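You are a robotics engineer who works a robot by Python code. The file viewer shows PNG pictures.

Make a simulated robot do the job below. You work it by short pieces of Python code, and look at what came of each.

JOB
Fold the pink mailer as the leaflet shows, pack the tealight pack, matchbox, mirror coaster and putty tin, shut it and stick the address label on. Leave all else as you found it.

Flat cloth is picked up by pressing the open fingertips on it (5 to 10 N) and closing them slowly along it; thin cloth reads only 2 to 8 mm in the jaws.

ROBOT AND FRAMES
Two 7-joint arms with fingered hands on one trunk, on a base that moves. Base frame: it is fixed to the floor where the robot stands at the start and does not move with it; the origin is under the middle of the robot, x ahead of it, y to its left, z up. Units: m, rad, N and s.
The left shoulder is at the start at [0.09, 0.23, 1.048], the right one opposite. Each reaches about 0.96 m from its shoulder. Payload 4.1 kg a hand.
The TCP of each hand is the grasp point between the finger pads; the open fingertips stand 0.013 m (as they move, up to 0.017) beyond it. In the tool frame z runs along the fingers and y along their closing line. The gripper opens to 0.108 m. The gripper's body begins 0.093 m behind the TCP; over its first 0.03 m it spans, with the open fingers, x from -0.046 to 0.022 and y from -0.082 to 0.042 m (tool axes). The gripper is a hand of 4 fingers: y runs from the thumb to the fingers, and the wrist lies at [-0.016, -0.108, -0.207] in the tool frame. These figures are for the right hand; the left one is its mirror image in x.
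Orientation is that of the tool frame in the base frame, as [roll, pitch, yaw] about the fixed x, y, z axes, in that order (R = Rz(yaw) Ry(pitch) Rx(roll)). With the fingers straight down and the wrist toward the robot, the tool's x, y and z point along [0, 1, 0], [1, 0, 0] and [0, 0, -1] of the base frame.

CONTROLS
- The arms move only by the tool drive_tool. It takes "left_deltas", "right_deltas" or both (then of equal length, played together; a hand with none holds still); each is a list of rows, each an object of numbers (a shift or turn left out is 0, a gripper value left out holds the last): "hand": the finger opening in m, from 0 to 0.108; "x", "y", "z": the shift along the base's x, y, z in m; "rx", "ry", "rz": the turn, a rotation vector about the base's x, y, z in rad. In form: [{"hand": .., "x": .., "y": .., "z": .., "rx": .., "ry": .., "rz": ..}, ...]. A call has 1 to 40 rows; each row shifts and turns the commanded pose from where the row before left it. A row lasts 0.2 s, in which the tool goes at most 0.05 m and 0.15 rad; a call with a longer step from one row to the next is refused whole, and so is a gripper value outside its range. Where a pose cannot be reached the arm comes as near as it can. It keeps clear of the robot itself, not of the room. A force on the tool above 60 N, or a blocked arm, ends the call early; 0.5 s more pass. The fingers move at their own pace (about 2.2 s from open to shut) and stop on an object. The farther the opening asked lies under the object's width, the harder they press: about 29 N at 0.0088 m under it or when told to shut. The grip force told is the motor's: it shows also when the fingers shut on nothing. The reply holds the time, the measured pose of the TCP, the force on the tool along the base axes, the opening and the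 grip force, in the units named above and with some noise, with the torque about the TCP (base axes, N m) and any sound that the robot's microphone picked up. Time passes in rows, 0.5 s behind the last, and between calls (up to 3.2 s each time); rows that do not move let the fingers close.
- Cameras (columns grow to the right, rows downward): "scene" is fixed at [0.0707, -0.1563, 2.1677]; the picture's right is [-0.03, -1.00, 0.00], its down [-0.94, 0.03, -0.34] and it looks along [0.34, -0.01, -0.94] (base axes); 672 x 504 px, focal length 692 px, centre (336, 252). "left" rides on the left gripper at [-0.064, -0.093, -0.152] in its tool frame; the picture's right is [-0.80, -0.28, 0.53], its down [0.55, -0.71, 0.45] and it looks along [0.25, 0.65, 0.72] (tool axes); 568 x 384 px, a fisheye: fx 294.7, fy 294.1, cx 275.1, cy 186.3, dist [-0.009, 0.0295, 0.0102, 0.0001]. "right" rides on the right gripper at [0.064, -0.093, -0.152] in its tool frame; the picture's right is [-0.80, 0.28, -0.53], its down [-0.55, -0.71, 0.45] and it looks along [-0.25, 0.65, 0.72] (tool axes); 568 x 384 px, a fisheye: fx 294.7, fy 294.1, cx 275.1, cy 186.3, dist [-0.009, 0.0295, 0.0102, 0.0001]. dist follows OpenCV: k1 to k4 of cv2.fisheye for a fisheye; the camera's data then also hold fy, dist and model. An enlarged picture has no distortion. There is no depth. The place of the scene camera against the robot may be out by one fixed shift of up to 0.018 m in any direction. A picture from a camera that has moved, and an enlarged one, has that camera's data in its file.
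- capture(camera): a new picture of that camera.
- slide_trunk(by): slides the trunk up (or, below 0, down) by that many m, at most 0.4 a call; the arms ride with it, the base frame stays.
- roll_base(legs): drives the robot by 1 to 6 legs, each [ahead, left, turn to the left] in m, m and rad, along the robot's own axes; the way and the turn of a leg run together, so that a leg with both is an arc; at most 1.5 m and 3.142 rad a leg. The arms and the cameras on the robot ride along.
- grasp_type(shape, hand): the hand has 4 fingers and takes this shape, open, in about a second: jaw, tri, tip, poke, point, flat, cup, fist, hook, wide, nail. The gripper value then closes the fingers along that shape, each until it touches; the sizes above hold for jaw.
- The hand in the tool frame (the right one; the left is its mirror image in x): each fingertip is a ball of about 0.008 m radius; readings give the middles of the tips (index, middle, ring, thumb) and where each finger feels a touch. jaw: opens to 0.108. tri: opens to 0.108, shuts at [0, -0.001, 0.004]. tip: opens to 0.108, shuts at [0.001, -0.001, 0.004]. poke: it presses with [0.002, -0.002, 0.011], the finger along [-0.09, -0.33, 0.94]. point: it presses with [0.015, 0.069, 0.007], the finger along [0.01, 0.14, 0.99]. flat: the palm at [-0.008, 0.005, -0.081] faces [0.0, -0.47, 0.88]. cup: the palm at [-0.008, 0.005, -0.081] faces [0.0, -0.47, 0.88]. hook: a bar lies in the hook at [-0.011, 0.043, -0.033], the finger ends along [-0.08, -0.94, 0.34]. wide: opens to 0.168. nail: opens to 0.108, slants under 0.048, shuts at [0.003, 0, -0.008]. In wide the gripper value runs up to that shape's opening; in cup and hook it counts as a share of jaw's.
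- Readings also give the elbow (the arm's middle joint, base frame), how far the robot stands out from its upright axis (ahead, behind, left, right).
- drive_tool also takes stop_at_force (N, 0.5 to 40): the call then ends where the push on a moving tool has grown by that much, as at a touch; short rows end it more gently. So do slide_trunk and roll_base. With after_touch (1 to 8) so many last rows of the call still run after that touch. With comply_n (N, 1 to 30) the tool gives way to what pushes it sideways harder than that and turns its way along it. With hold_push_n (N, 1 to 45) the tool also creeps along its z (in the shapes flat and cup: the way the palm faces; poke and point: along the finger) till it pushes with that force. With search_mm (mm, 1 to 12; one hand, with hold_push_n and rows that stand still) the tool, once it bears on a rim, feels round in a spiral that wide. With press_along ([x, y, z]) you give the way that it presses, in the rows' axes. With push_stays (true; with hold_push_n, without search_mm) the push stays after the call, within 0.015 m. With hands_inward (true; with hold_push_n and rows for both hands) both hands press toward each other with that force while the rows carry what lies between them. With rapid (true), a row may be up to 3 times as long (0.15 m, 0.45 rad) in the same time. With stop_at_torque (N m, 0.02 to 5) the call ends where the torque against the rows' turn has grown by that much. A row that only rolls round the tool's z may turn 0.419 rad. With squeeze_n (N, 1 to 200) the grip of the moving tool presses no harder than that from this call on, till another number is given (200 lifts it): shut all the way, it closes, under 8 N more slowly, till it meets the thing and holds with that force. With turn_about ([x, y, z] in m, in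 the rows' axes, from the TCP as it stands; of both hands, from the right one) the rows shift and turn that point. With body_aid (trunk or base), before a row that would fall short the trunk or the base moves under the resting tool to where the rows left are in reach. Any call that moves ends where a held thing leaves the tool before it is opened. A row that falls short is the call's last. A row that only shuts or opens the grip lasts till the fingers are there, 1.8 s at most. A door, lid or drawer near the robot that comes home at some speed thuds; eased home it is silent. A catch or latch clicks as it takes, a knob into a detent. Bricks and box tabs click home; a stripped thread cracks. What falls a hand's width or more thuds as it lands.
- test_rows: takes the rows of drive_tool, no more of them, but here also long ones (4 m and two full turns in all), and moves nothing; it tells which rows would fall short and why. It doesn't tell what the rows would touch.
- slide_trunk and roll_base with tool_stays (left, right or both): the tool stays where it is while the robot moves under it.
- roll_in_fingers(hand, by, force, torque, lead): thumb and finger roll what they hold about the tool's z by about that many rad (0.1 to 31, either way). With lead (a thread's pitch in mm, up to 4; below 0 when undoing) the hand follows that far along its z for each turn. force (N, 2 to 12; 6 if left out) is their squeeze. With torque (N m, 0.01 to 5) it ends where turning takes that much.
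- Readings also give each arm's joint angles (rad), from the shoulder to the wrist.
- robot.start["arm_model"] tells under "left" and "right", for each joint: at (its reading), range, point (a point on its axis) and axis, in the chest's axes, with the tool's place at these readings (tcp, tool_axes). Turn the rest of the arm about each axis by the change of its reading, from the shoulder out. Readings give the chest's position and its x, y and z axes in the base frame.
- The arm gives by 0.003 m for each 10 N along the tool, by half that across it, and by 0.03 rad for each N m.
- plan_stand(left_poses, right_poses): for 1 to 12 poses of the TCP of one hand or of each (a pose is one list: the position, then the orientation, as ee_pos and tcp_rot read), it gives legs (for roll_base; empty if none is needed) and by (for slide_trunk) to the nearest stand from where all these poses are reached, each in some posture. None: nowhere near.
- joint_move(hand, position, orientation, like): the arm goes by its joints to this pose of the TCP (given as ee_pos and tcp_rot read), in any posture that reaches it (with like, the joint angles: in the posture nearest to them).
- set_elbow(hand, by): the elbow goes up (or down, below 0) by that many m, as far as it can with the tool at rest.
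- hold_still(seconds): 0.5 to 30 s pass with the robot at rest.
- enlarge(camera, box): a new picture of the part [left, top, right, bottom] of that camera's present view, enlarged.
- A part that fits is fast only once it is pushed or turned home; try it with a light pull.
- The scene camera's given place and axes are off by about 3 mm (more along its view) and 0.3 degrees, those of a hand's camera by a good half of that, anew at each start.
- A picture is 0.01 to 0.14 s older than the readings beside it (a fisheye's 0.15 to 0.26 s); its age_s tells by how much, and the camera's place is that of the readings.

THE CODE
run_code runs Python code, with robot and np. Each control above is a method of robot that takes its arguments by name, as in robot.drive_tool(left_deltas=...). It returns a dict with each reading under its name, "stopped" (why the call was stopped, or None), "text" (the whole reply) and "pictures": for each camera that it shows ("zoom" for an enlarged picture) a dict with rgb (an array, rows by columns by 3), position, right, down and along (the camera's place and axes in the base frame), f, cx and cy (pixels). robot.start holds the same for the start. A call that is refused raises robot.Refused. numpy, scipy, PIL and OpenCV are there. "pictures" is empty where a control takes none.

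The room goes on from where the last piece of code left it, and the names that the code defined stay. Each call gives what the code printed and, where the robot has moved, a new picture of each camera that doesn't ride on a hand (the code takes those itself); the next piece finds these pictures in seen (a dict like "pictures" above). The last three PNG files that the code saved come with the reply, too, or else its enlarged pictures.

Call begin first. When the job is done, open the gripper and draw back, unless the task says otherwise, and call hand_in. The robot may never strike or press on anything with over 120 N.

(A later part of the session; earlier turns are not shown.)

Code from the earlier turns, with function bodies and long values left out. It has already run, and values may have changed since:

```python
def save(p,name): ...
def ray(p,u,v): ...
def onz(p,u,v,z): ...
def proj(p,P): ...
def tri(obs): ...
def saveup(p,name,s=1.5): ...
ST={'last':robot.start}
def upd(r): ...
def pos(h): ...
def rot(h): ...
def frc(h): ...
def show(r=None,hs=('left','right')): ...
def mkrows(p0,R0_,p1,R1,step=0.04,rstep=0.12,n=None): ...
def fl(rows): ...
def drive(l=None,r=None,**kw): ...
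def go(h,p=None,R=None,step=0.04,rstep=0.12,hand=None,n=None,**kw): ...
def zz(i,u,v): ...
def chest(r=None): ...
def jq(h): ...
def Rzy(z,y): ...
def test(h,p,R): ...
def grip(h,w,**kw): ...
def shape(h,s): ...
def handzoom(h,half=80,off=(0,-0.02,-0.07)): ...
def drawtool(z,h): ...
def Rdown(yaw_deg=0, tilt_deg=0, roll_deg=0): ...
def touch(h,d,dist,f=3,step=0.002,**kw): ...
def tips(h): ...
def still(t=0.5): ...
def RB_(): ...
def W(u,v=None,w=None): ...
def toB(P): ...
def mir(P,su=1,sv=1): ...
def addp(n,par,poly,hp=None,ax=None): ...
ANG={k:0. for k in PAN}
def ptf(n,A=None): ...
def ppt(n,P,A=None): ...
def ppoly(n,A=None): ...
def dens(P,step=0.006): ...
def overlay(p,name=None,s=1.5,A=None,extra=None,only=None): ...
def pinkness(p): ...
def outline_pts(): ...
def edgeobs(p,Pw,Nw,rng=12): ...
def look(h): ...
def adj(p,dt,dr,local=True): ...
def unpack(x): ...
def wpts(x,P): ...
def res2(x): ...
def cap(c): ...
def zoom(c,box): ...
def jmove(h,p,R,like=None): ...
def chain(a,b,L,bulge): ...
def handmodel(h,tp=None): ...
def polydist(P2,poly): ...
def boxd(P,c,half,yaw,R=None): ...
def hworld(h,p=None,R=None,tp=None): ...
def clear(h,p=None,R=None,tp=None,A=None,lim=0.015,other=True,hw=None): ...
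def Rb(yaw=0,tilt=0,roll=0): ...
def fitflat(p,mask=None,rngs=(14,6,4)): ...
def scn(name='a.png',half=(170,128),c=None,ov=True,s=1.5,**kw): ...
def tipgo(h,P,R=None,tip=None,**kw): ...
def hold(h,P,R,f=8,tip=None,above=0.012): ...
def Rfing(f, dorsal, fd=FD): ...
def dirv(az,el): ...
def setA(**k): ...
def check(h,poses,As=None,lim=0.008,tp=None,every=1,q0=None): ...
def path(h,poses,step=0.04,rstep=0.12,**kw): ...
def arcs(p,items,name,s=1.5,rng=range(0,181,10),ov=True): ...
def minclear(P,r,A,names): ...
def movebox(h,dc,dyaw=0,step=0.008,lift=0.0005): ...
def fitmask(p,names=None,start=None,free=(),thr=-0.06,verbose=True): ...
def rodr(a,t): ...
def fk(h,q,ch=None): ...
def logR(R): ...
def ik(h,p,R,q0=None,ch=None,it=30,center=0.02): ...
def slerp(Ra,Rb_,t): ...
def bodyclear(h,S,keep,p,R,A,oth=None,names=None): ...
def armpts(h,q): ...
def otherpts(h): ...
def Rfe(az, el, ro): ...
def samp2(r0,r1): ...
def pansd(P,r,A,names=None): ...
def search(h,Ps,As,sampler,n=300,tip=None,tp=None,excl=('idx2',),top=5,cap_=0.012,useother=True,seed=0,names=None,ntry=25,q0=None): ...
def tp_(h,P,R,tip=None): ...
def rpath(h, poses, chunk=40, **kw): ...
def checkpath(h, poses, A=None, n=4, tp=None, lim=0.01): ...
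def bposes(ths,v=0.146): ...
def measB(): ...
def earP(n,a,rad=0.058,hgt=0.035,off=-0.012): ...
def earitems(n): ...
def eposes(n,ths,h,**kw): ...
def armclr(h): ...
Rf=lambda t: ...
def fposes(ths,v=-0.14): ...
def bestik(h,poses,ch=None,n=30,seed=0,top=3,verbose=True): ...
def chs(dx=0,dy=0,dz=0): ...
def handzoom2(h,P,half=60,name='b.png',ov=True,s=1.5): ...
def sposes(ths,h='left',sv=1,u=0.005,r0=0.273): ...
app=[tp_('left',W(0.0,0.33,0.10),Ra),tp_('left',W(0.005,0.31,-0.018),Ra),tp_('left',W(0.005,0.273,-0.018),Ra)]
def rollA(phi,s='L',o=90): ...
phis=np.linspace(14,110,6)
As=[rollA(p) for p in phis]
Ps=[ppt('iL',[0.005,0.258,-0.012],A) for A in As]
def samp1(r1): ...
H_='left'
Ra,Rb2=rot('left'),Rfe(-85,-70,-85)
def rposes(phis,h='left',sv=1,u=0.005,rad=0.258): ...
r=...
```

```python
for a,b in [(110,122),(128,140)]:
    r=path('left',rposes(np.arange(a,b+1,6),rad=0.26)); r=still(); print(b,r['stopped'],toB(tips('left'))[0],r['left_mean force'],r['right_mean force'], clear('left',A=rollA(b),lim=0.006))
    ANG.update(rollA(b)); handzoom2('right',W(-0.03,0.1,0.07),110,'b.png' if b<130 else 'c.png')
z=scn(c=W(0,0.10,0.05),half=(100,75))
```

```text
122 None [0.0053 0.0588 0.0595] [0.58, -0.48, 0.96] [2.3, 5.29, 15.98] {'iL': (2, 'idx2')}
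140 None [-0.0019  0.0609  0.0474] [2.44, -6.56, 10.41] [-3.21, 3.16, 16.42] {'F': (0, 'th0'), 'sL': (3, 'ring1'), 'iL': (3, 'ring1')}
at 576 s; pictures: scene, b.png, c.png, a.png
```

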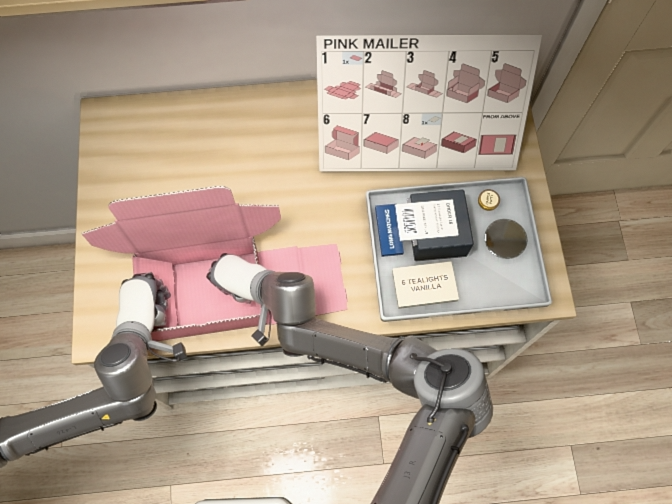

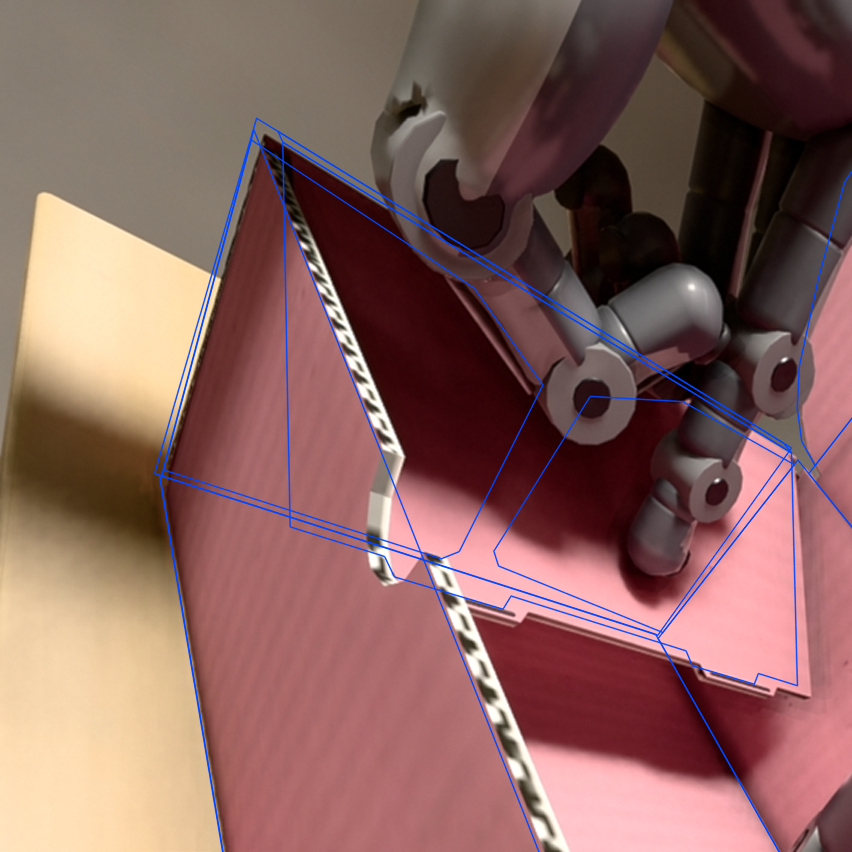

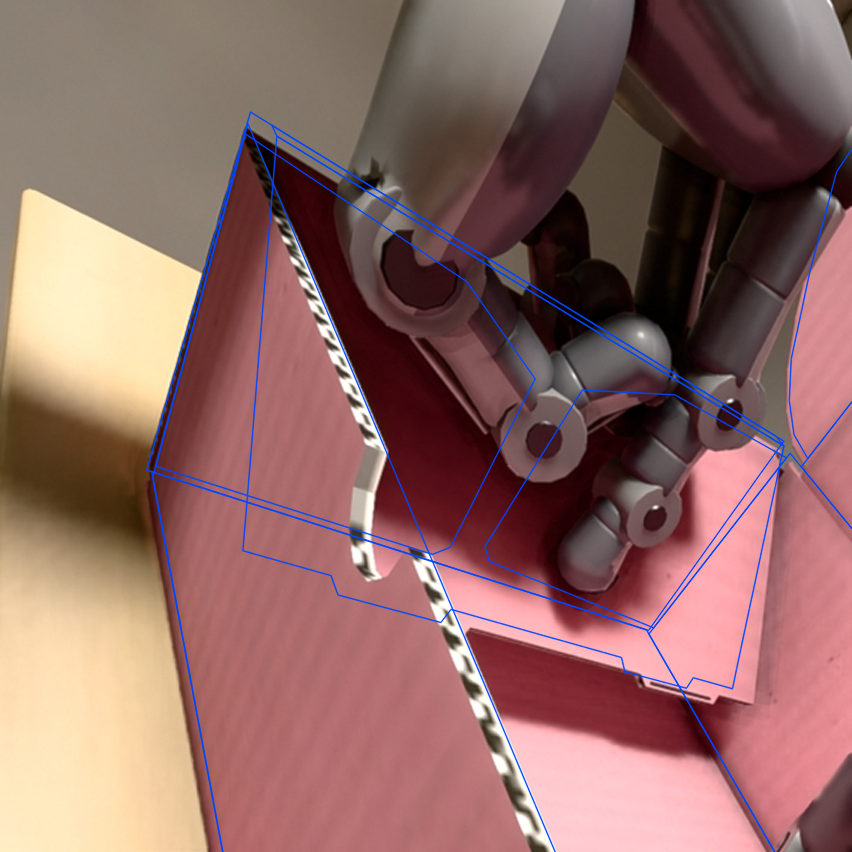

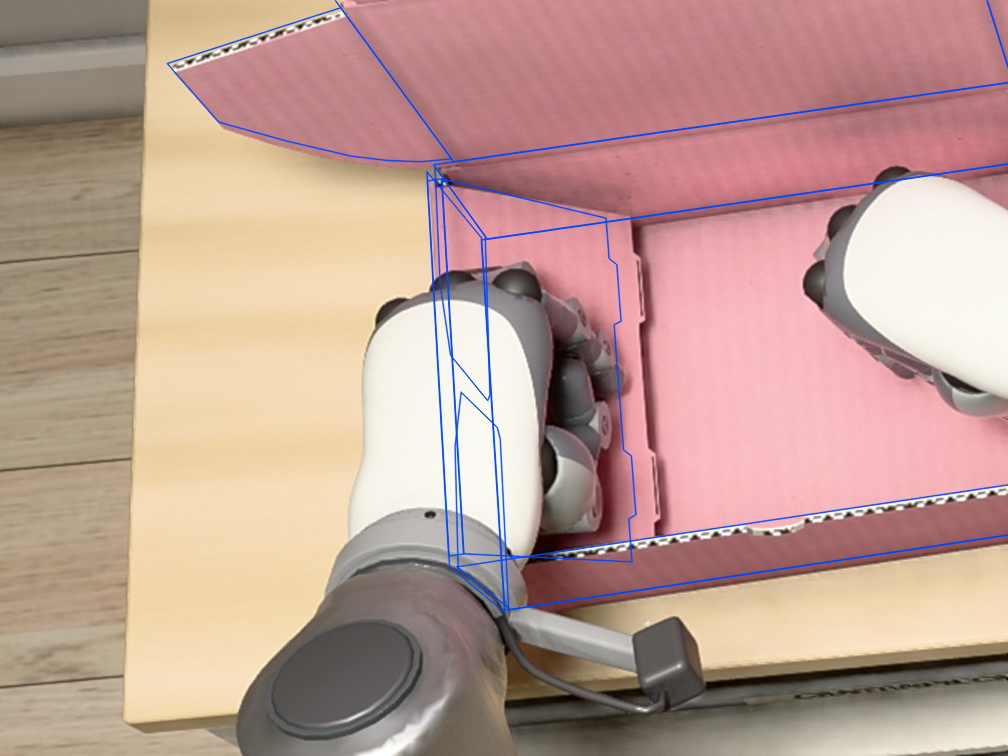

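```python
r=ST['last']; print(r.get('left_touch'),r['left_fingertips'],r['left_wrist_torque'])
def touchB(h):
    t=ST['last'].get(h+'_touch') or []
    return [None if a is None else np.round(toB(pos(h)+rot(h)@np.array(a)),4) for a in t]
print(touchB('left'))
r=path('left',rposes([134,128,122,114,106,98,90],rad=0.26)); r=still(); print(r['left_mean force'],touchB('left'))
r=go('left',pos('left')+RB_()@np.array([0,0.015,0.03]),step=0.008);r=go('left',pos('left')+RB_()@np.array([0,0.04,0.04]),step=0.01); r=still(1); print(r['left_mean force'],touchB('left'))
ANG.update(oL=70,sL=60,iL=20)
z=scn(c=W(0,0.10,0.05),half=(100,75)); handzoom2('right',W(-0.03,0.1,0.08),110,'b.png'); handzoom2('left',W(-0.05,0.11,0.08),90,'c.png')
```

```text
[[0.0012, -0.0051, 0.008], None, [0.0351, 0.0003, -0.0369], None] [[-0.0042, -0.0063, 0.0], [0.0104, -0.0047, -0.051], [0.0268, -0.0074, -0.0612], [-0.0058, -0.004, -0.0436]] [0.53, 0.21, 0.05]
[array([0.0019, 0.0648, 0.0394]), None, array([-0.0088,  0.1066,  0.0759]), None]
[0.31, -0.13, 0.65] []
[-0.06, 0.08, -0.01] []
at 582 s; pictures: scene, a.png, b.png, c.png
```

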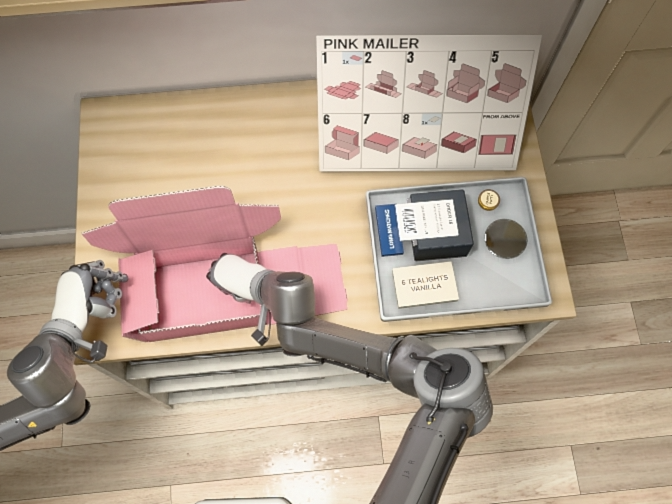

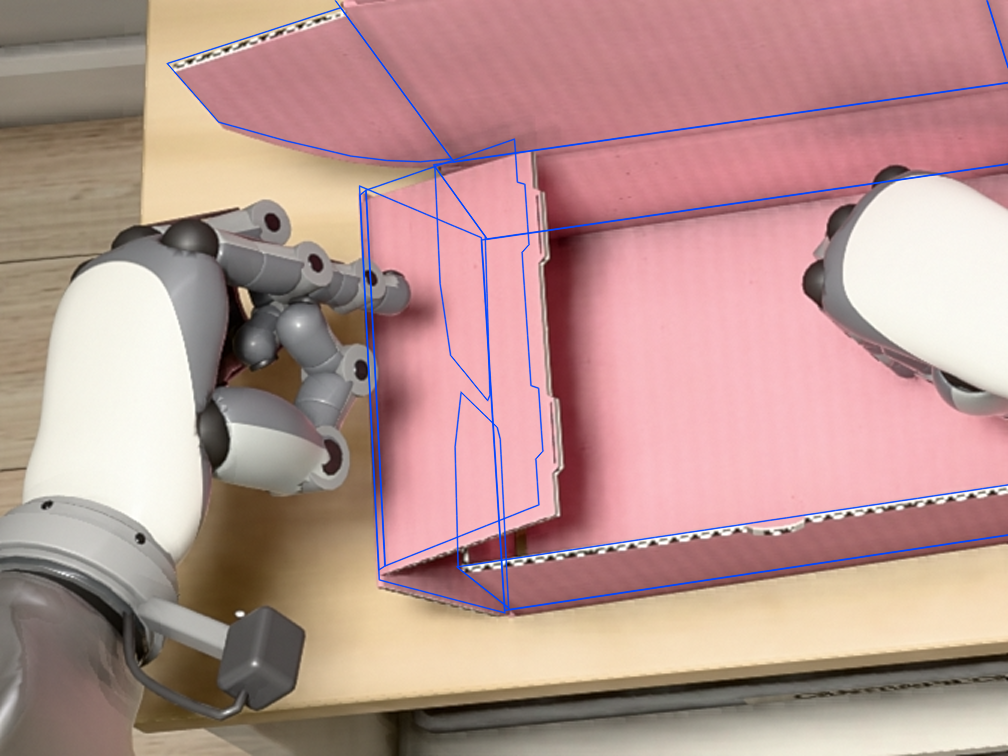

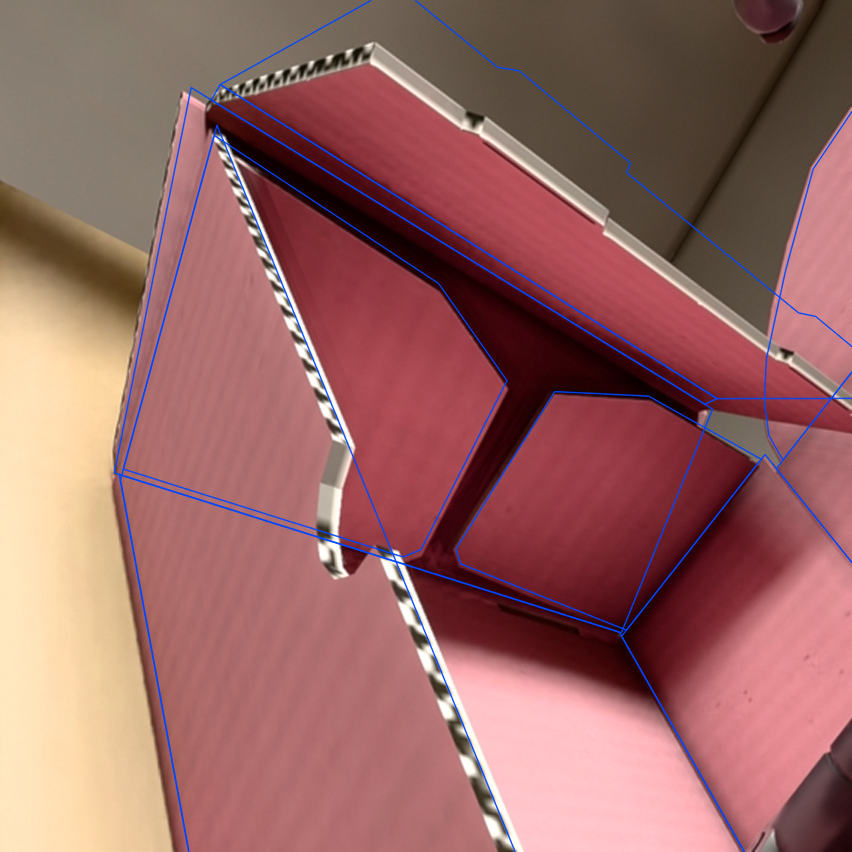

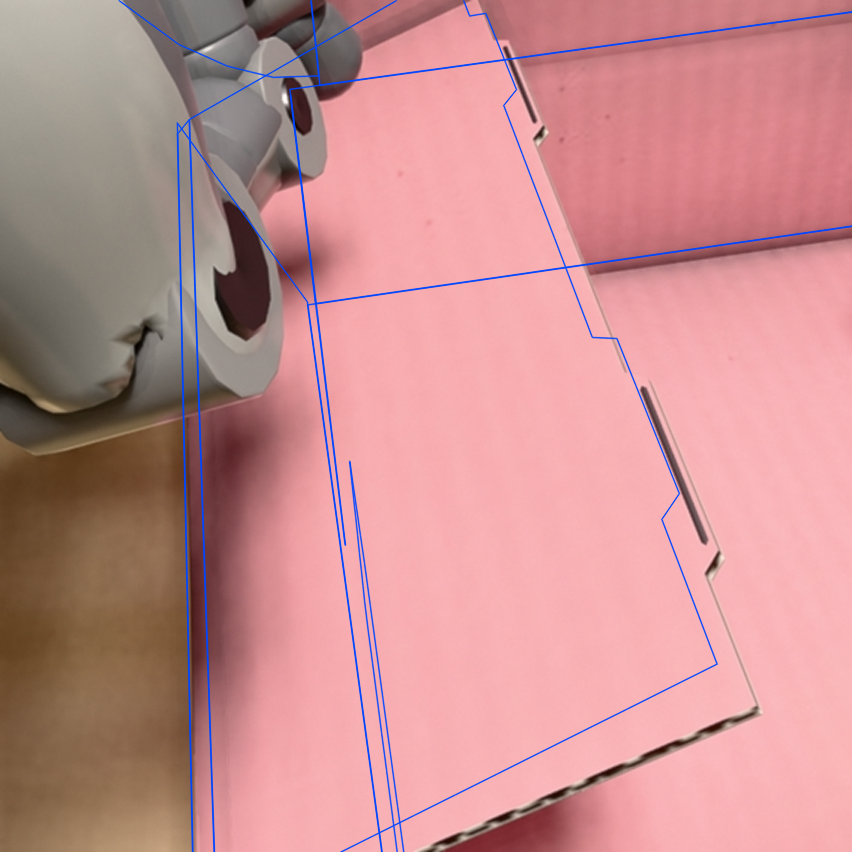

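```python
ANG.update(oL=69,sL=72,iL=22)
r=go('left',W(0.0,0.20,0.17),Rb(-90,45)); r=shape('left','jaw'); r=grip('left',0.1); print(r['left_fingertips'],jq('left'),armclr('left'))
def jawtips(h,w):
    k=np.clip(w/0.1076,0,1); a=np.array([[0.009,0.008,0.004],[-0.01,0.008,0.004],[-0.028,0.008,0],[0.001,-0.009,0.003]]); b=np.array([[0.009,0.061,0.004],[-0.01,0.062,0.004],[-0.028,0.062,0],[-0.007,-0.061,0.002]])
    t=a+(b-a)*k
    if h=='left': t[:,0]*=-1
    return t
def pinchpose(T,Fp,sv=1,u=-0.008):
    # T, Fp: thumb and finger tip centres as (|v|,w); returns pose and opening
    T=np.array(T);Fp=np.array(Fp); d=Fp-T; L=np.linalg.norm(d); tilt=np.degrees(np.arctan2(d[1],-d[0])); R=Rb(-90*sv,tilt); m=(T+Fp)/2
    return W(u,sv*m[0],m[1])-R[:,2]*0.0035,R,float(np.clip(L-0.0145,0,0.107))
def flapF(phi,d=0.048,off=0.0085):
    a=np.radians(phi); return np.array([0.1122,0.0777])+d*np.array([-np.sin(a),np.cos(a)])+off*np.array([np.cos(a),np.sin(a)])
KEY=[((0.175,0.075),(0.105,0.163),None),((0.155,0.036),(0.083,0.124),None),((0.140,0.034),(0.070,0.108),None),((0.1275,0.034),flapF(86),94)]+[((0.1275,0.034),flapF(p),p) for p in (100,115,130,145,160,172,180)]
q=jq('left')
for T,Fp,phi in KEY:
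    p,R,w=pinchpose(T,Fp); q,ep,er=ik('left',p,R,q); A=ANG if phi is None else rollA(phi)
    print(phi,round(w,3),'ik',round(ep,4),np.round(q,2),clear('left',p,R,jawtips('left',w),A,lim=0.005))
```

```text
[[-0.0078, 0.058, 0.0051], [0.0082, 0.0569, 0.0041], [0.0283, 0.0579, 0.0003], [0.0057, -0.0545, 0.0041]] [ 0.688  0.991 -0.967  1.302 -0.29   1.038  1.267] ('box', 0.217)
None 0.098 ik 0.0 [ 0.64  0.82 -0.97  1.22 -0.26  1.02  1.14] {}
None 0.099 ik 0.0 [ 0.64  0.74 -1.    1.13 -0.27  1.03  1.09] {}
None 0.087 ik 0.0 [ 0.67  0.74 -1.04  1.15 -0.31  0.96  1.12] {'oL': (-1, 'th2'), 'iL': (-2, 'idx2')}
94 0.069 ik 0.0 [ 0.7   0.75 -1.09  1.17 -0.36  0.89  1.18] {'eFL': (5, 'th2'), 'oL': (1, 'th2'), 'iL': (3, 'idx2')}
100 0.063 ik 0.0 [ 0.76  0.78 -1.16  1.21 -0.44  0.81  1.27] {'eFL': (5, 'th2'), 'oL': (1, 'th2'), 'iL': (-3, 'idx2')}
115 0.055 ik 0.0 [ 0.84  0.81 -1.26  1.24 -0.53  0.74  1.4 ] {'eFL': (4, 'th2'), 'oL': (1, 'th2'), 'iL': (-3, 'idx2')}
130 0.046 ik 0.0 [ 0.94  0.83 -1.37  1.27 -0.63  0.69  1.54] {'eFL': (4, 'th2'), 'oL': (1, 'th2'), 'iL': (-2, 'idx2')}
145 0.036 ik 0.0 [ 1.04  0.84 -1.48  1.28 -0.73  0.66  1.69] {'eFL': (5, 'th2'), 'oL': (1, 'th2'), 'iL': (-2, 'idx2')}
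160 0.025 ik 0.0 [ 1.15  0.82 -1.6   1.28 -0.84  0.65  1.86] {'eFL': (5, 'th2'), 'oL': (1, 'th2'), 'iL': (-2, 'idx2')}
172 0.016 ik 0.0 [ 1.24  0.79 -1.68  1.27 -0.95  0.68  2.01] {'eFL': (5, 'th2'), 'oL': (1, 'th2'), 'iL': (-1, 'idx2')}
180 0.01 ik 0.0 [ 1.29  0.76 -1.73  1.25 -1.03  0.71  2.12] {'eFL': (3, 'idx2'), 'oL': (1, 'th2'), 'iL': (-1, 'idx2')}
at 588 s; pictures: scene
```

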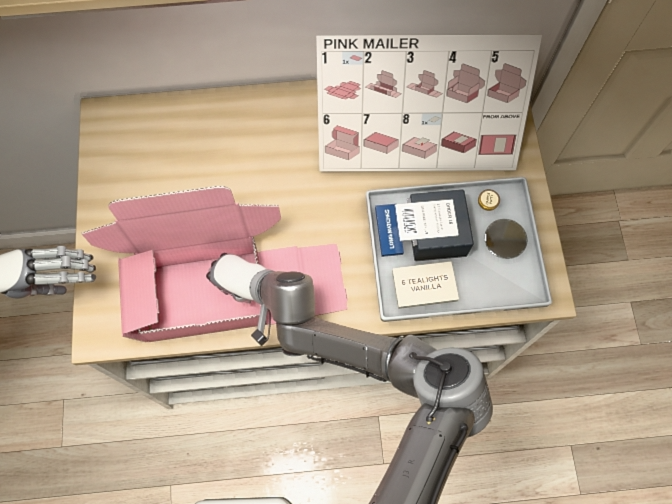

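```python
def pinchrun(h,keys,sv,step=0.008,rstep=0.08,**kw):
    rows=[];p0,R0_=pos(h),rot(h); w0=ST.get('w'+h,ST['last'][h+'_grip_width'])
    for T,Fp in keys:
        p,R,w=pinchpose(T,Fp,sv); rr=mkrows(p0,R0_,p,R,step,rstep); n=max(len(rr),int(np.ceil(abs(w-w0)/0.008))); rr=mkrows(p0,R0_,p,R,n=n)
        wl=w0
        for i,x in enumerate(rr):
            wi=w0+(w-w0)*(i+1)/n
            if abs(wi-wl)>=0.0032: x['hand']=wi; wl=wi
        rows+=rr; p0,R0_,w0=p,R,wl
    ST['w'+h]=w0
    return drive(**{h[0]:rows},**kw)
def rep(h):
    r=still(); t=toB(tips(h)); print('  w',r[h+'_grip_width'],'gf',r[h+'_finger_force'],'F',r[h+'_mean force'],'idx',t[0],'th',t[3],'touch',touchB(h))
    for l in r['text'].split('\n'):
        if any(k in l.lower() for k in ['sound','click','heard','thud','crack']): print('  >',l)
def snd(r):
    for l in r['text'].split('\n'):
        if any(k in l.lower() for k in ['sound','click','heard','thud','crack','stopped','reach']): print('  >',l)
ST['wleft']=0.1
ps=[pinchpose(*KEY[0][:2])[:2],pinchpose(*KEY[1][:2])[:2]]
if checkpath('left',ps):
    r=path('left',ps,step=0.025); rep('left')
    r=pinchrun('left',[((0.140,0.034),(0.070,0.110)),((0.1285,0.034),flapF(86))],1); snd(r); rep('left')
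    r=pinchrun('left',[((0.1285,0.034),flapF(p)) for p in (100,115,130)],1); snd(r); rep('left')
    ANG.update(rollA(130))
    z=scn(c=W(0,0.10,0.05),half=(100,75)); handzoom2('right',W(-0.03,0.1,0.07),110,'b.png'); overlay(cap('left'),'c.png')
```

```text
path left {'oL': (10, 'th2', 1)} margin 0.98 arm 0.116  
  w 0.0995 gf 0.1 F [0.0, 0.42, -0.06] idx [-0.0179  0.0822  0.1239] th [-0.0019  0.156   0.0363] touch []
  w 0.0603 gf 4.4 F [0.13, 0.92, -0.06] idx [-0.0143  0.0712  0.0854] th [-0.0013  0.1266  0.0383] touch [None, None, None, array([-0.0018,  0.1208,  0.0376])]
  w 0.0444 gf 1.7 F [-0.01, -0.25, 1.28] idx [-0.0179  0.0693  0.0518] th [-0.0076  0.1254  0.0345] touch [array([-0.0183,  0.0718,  0.0468]), array([0.0011, 0.072 , 0.0475]), None, array([-0.0076,  0.1175,  0.0342])]
at 596 s; pictures: scene, a.png, b.png, c.png
```

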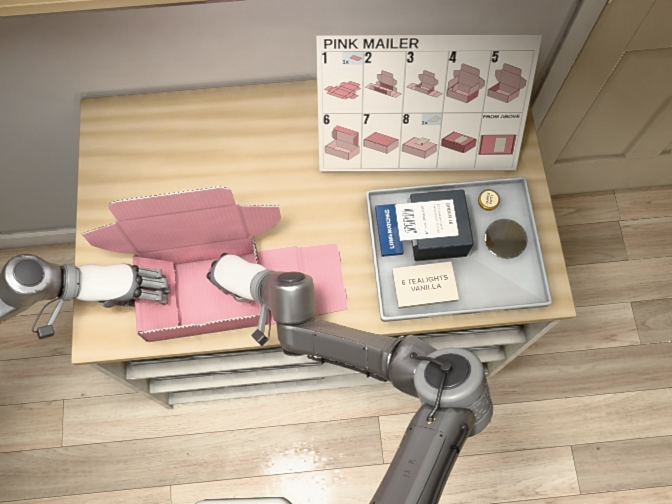

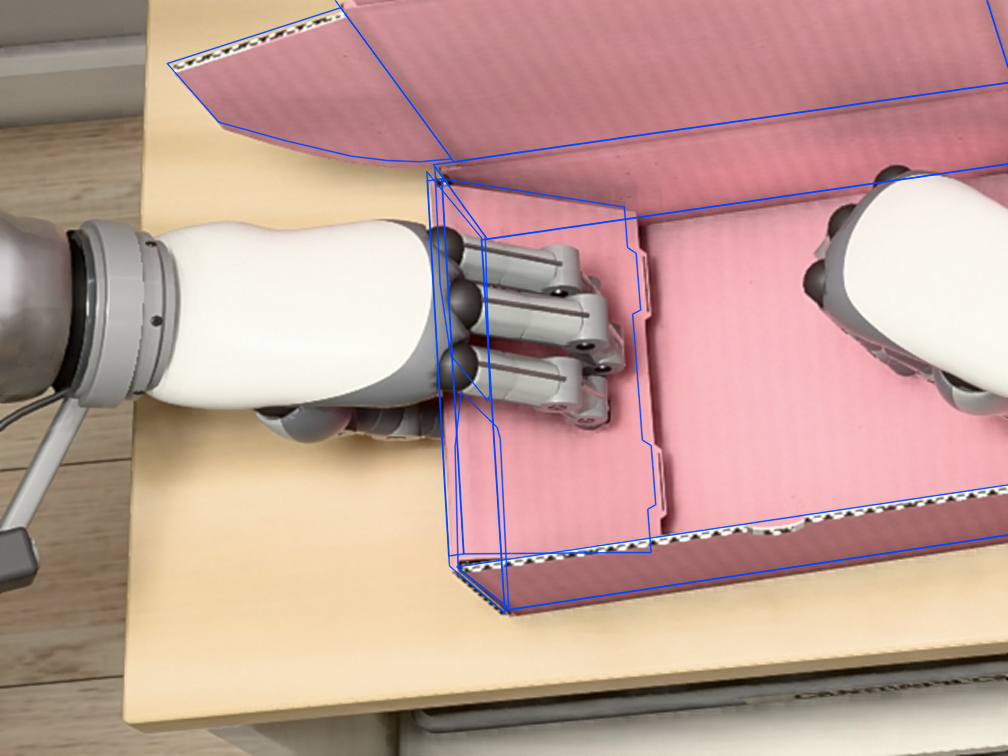

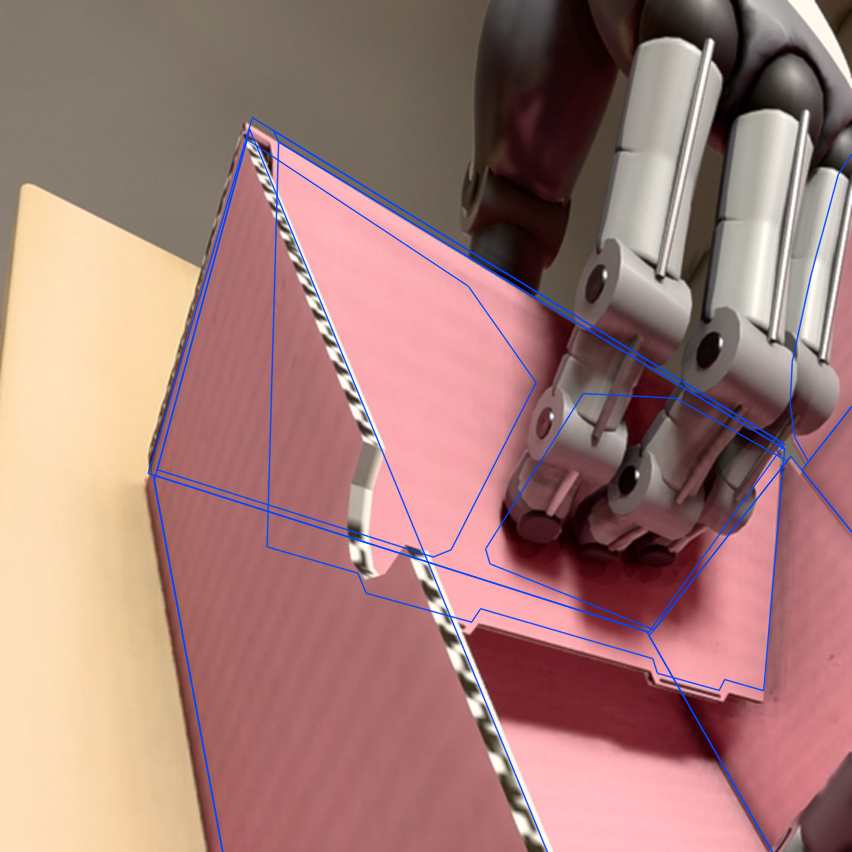

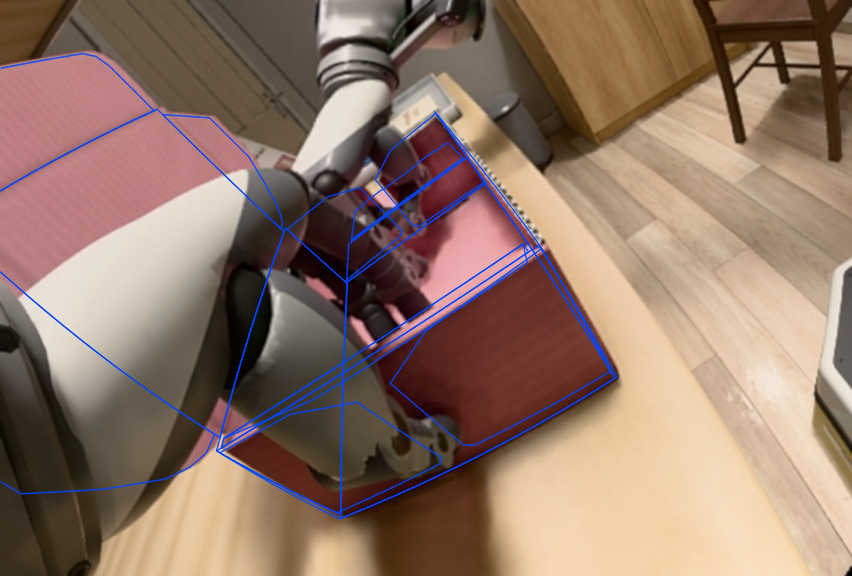

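```python
r=pinchrun('left',[((0.1275,0.033),flapF(p)) for p in (140,150,160)],1); snd(r); rep('left')
ANG.update(rollA(160)); handzoom2('right',W(-0.0,0.1,0.04),100,'a.png')
r=pinchrun('left',[((0.127,0.031),flapF(p)) for p in (168,175,181)],1); snd(r); rep('left')
ANG.update(oL=90,sL=90,iL=90); handzoom2('right',W(-0.0,0.1,0.04),100,'b.png')
z=scn(name='c.png',c=W(0,0.10,0.05),half=(80,60))
```

```text
w 0.0258 gf 11.3 F [-0.79, 1.71, 0.7] idx [-0.0149  0.0884  0.0364] th [-0.0075  0.1243  0.0372] touch [array([-0.0156,  0.0933,  0.0351]), array([0.0029, 0.0938, 0.0361]), None, array([-0.0074,  0.117 ,  0.0374])]
  w 0.0216 gf 29.0 F [2.01, -6.92, 9.98] idx [-0.0164  0.0913  0.0342] th [-0.0082  0.1238  0.0373] touch [array([-0.0164,  0.0947,  0.034 ]), array([-0.0011,  0.0941,  0.0297]), array([0.0177, 0.0967, 0.0378]), array([-0.0087,  0.1183,  0.0367])]
at 600 s; pictures: scene, a.png, b.png, c.png
```

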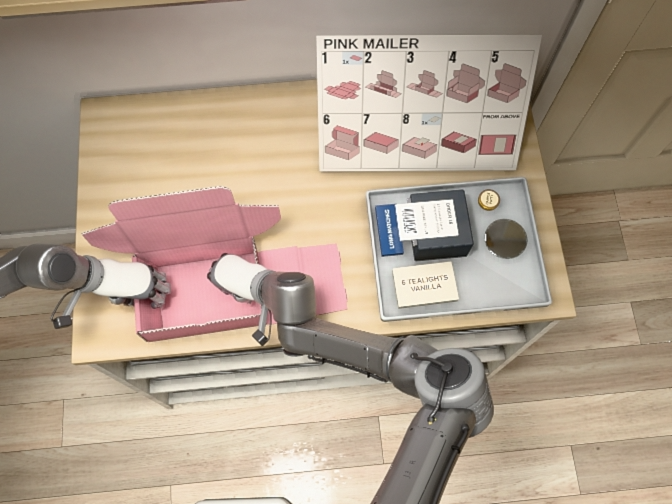

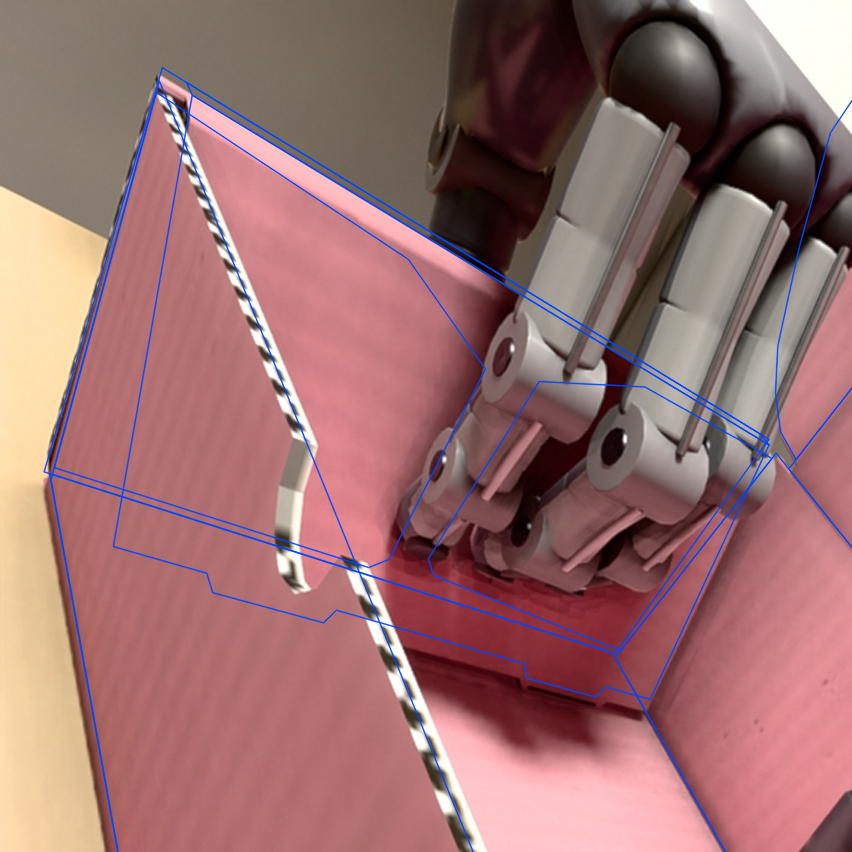

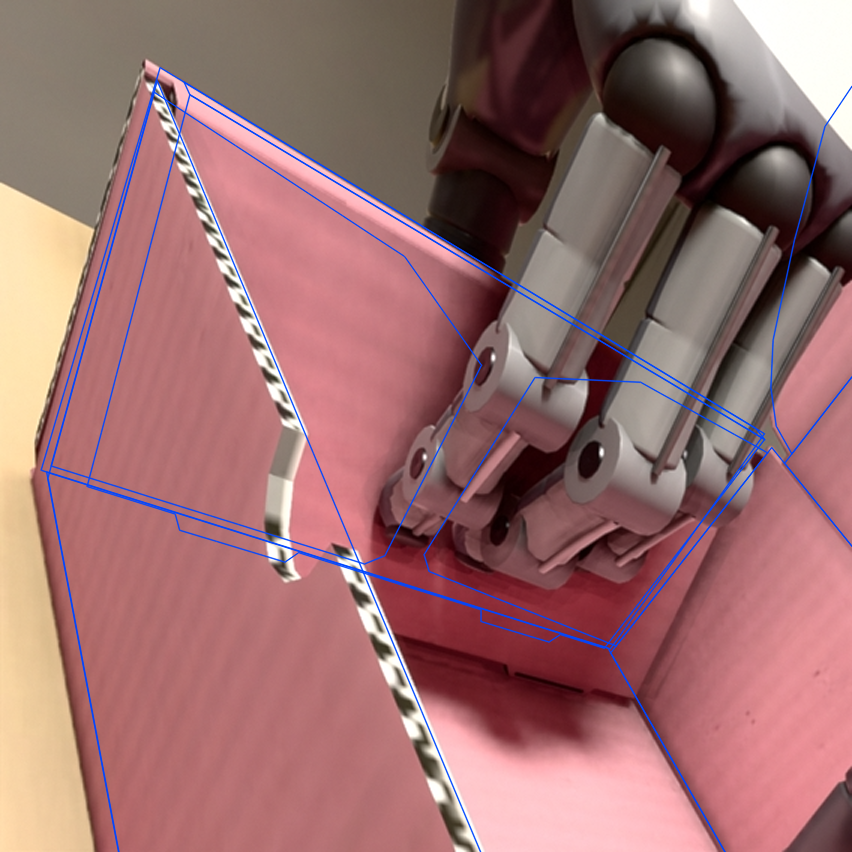

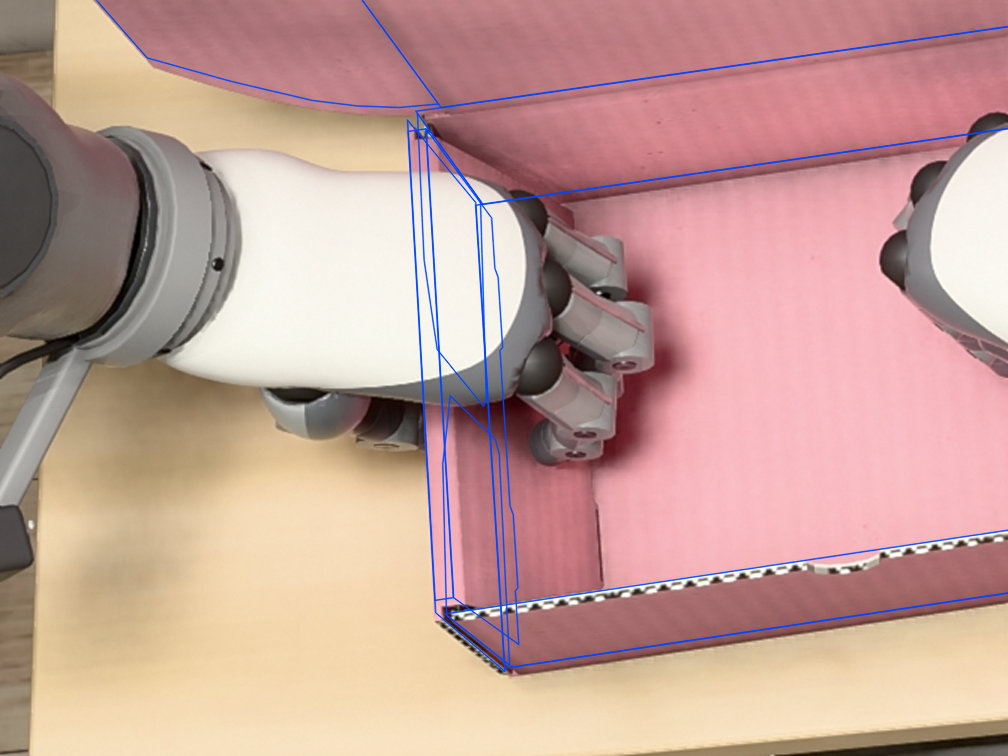

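```python
def dB(h,du=0,dv=0,dw=0,n=2,tilt=0,hand=None,**kw):
    d=RB_()@np.array([du,dv,dw])/n; rv=RB_()@np.array([np.radians(tilt),0,0])/n
    rows=[dict(x=d[0],y=d[1],z=d[2],rx=rv[0],ry=rv[1],rz=rv[2]) for _ in range(n)]
    if hand is not None: rows[0]['hand']=hand
    r=drive(**{h[0]:rows},**kw); snd(r); return r
dB('left',0,-0.003,0.003); rep('left')
dB('left',0,0,0.003); rep('left')
handzoom2('right',W(0.02,0.09,0.01),60,'b.png',ov=False)
z=scn(name='c.png',c=W(0,0.10,0.05),half=(60,45))
```

```text
w 0.0208 gf 29.3 F [2.38, -2.05, 5.01] idx [-0.0176  0.0909  0.0352] th [-0.0083  0.1236  0.0374] touch [array([-0.0179,  0.0952,  0.0327]), array([0.0006, 0.0946, 0.0314]), array([0.019 , 0.0969, 0.0382]), array([-0.0086,  0.119 ,  0.0374])]
  w 0.0208 gf 28.6 F [4.03, -2.43, -0.06] idx [-0.0183  0.092   0.0351] th [-0.0084  0.1238  0.0378] touch [array([-0.0179,  0.0963,  0.034 ]), array([0.0012, 0.0954, 0.0318]), array([0.0183, 0.0971, 0.0378]), array([-0.0083,  0.118 ,  0.0387])]
at 603 s; pictures: scene, b.png, c.png
```

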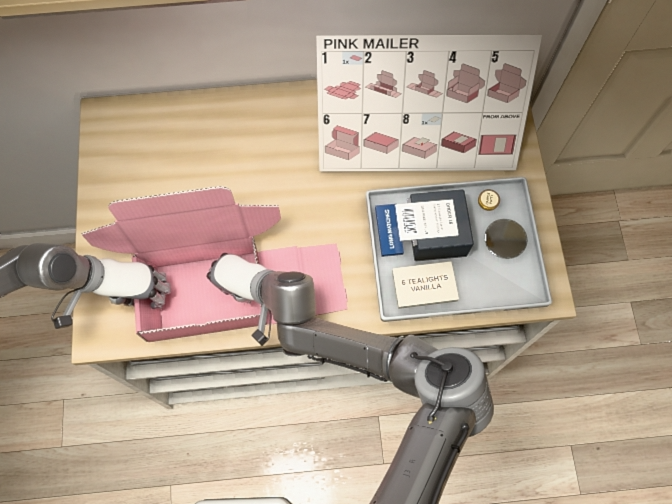

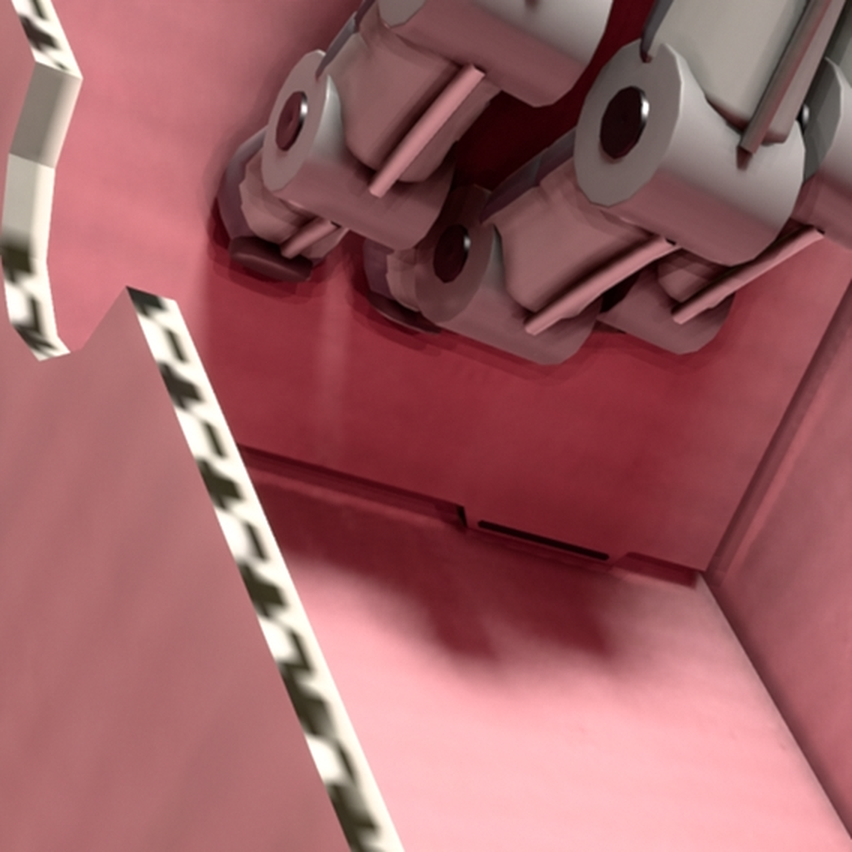

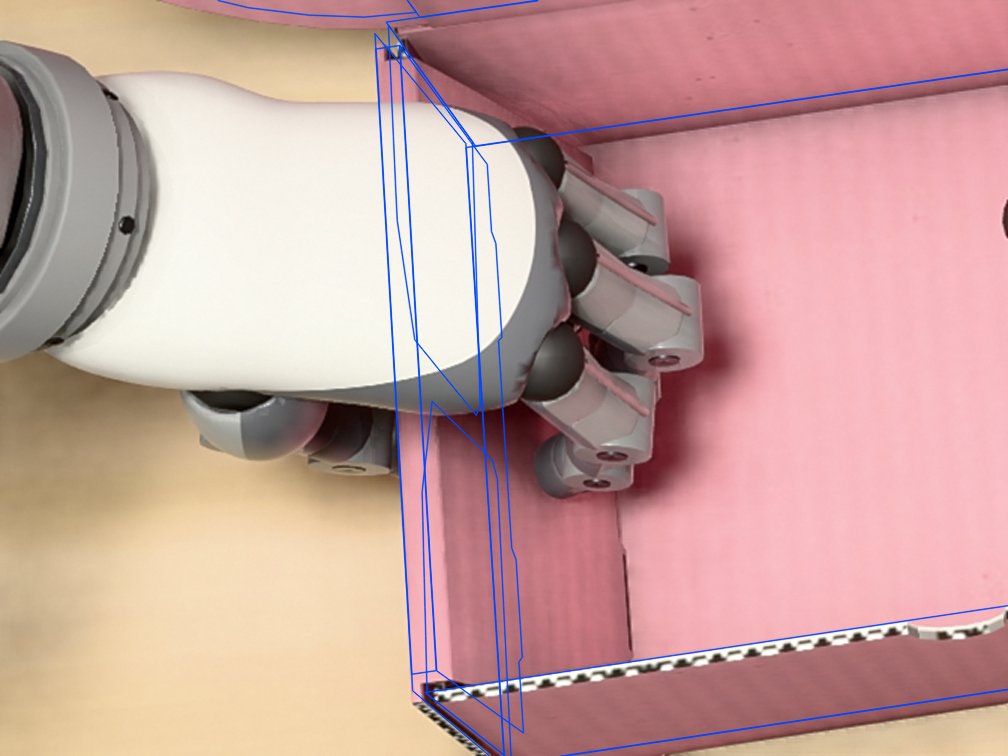

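```python
handzoom2('right',W(-0.074,0.113,0.075),30,'a.png',ov=False)
handzoom2('left',W(-0.074,0.113,0.075),45,'b.png',ov=False)
z=scn(name='c.png',c=W(-0.07,0.11,0.07),half=(20,15),ov=False)
```

```text
at 603 s; pictures: a.png, b.png, c.png
```

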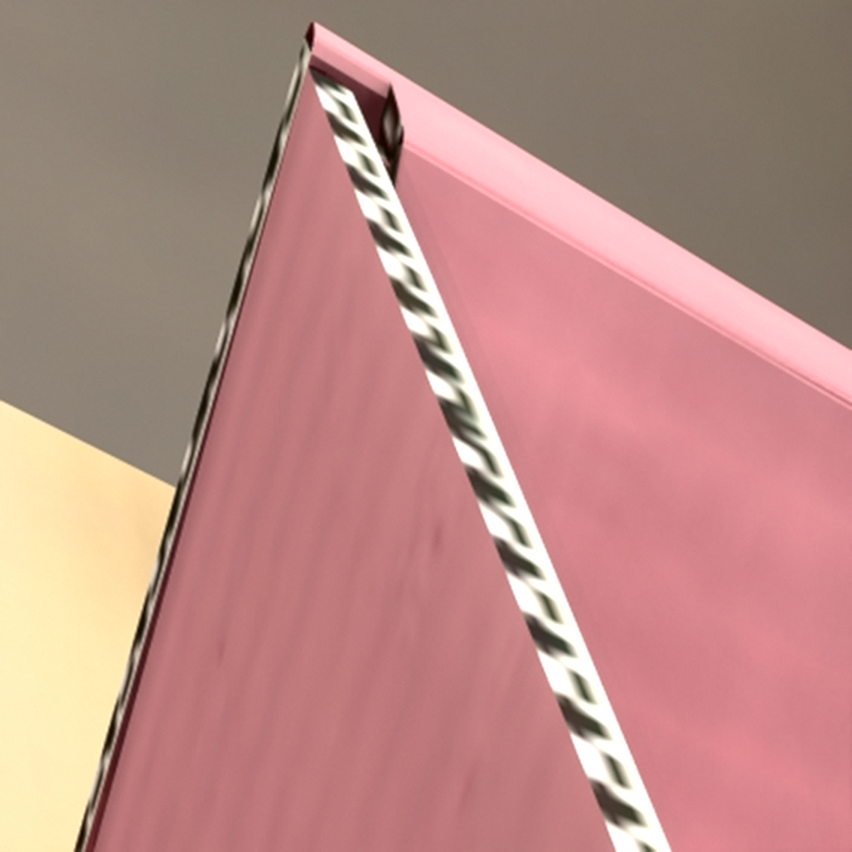

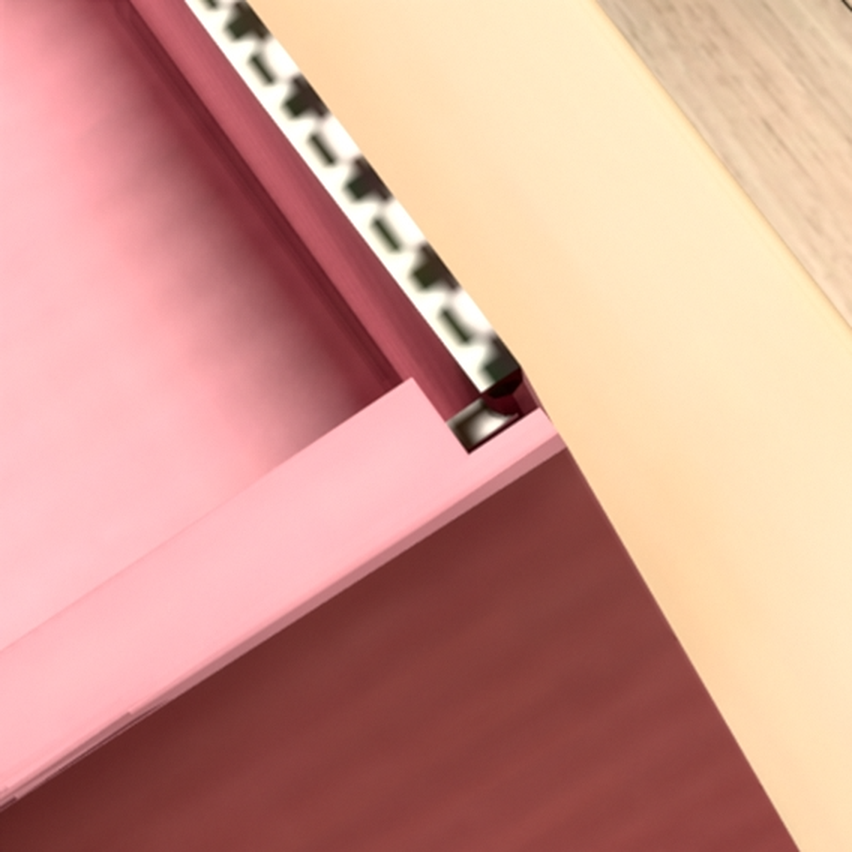

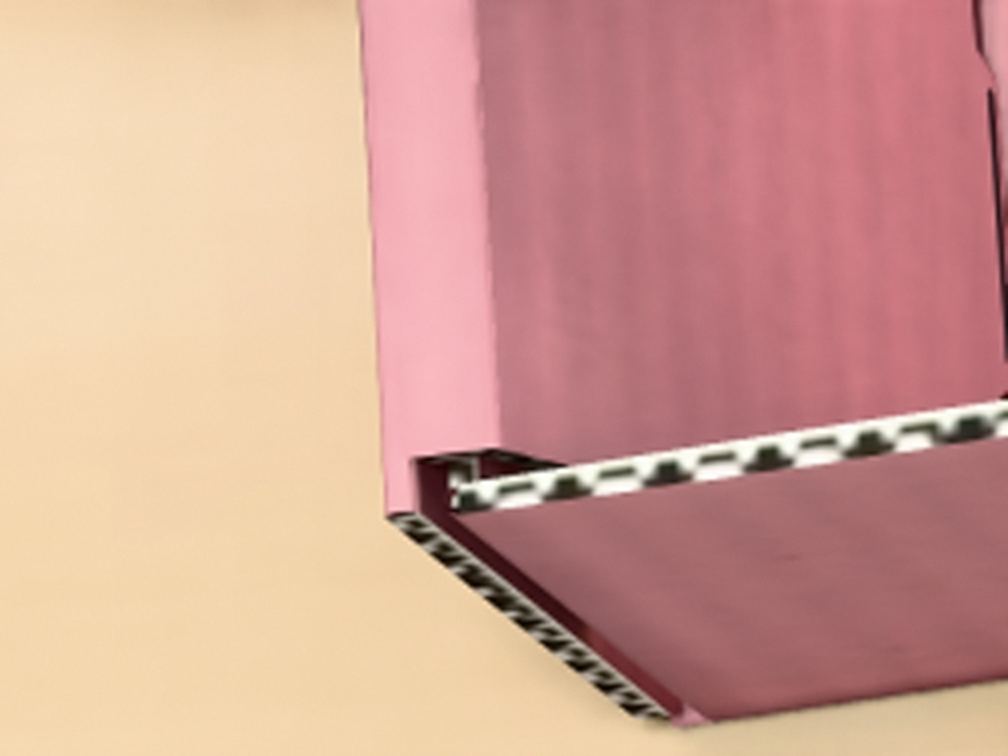

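```python
ST['wleft']=0.021
r=grip('left',0.031); ST['wleft']=0.031; rep('left')
keys=[((0.1265,0.034),flapF(153,0.05)),((0.1265,0.027),flapF(154,0.057)),((0.1265,0.019),flapF(155,0.064))]
for T,Fp in keys:
    p,R,w=pinchpose(T,Fp); print(Fp,w,clear('left',p,R,jawtips('left',w),rollA(155),lim=0.008))
r=pinchrun('left',keys,1,step=0.004); snd(r); rep('left')
handzoom2('right',W(0.02,0.09,0.01),70,'a.png',ov=False)
```

```text
w 0.0334 gf 0.0 F [0.5, -1.22, 0.4] idx [-0.0184  0.0854  0.0346] th [-0.0074  0.1281  0.0373] touch [array([-0.0179,  0.0922,  0.0326]), None, array([0.0177, 0.0929, 0.0361]), None]
[0.0819 0.037 ] 0.03017450203652064 {'eFL': (4, 'th2'), 'eBL': (8, 'th2'), 'oL': (0, 'th2'), 'iL': (0, 'idx2')}
[0.0796 0.0302] 0.03253553697757114 {'eFL': (3, 'th2'), 'eBL': (7, 'th2'), 'oL': (0, 'th2'), 'iL': (-1, 'idx2')}
[0.0774 0.0233] 0.03473830281428532 {'eFL': (3, 'th2'), 'eBL': (7, 'th2'), 'oL': (0, 'th2'), 'iL': (-2, 'idx2')}
  w 0.0357 gf 0.0 F [0.29, -0.36, 0.49] idx [-0.0164  0.0799  0.0206] th [-0.0059  0.1321  0.0178] touch [array([-0.0164,  0.086 ,  0.0173]), None, None, None]
at 607 s; pictures: scene, a.png
```

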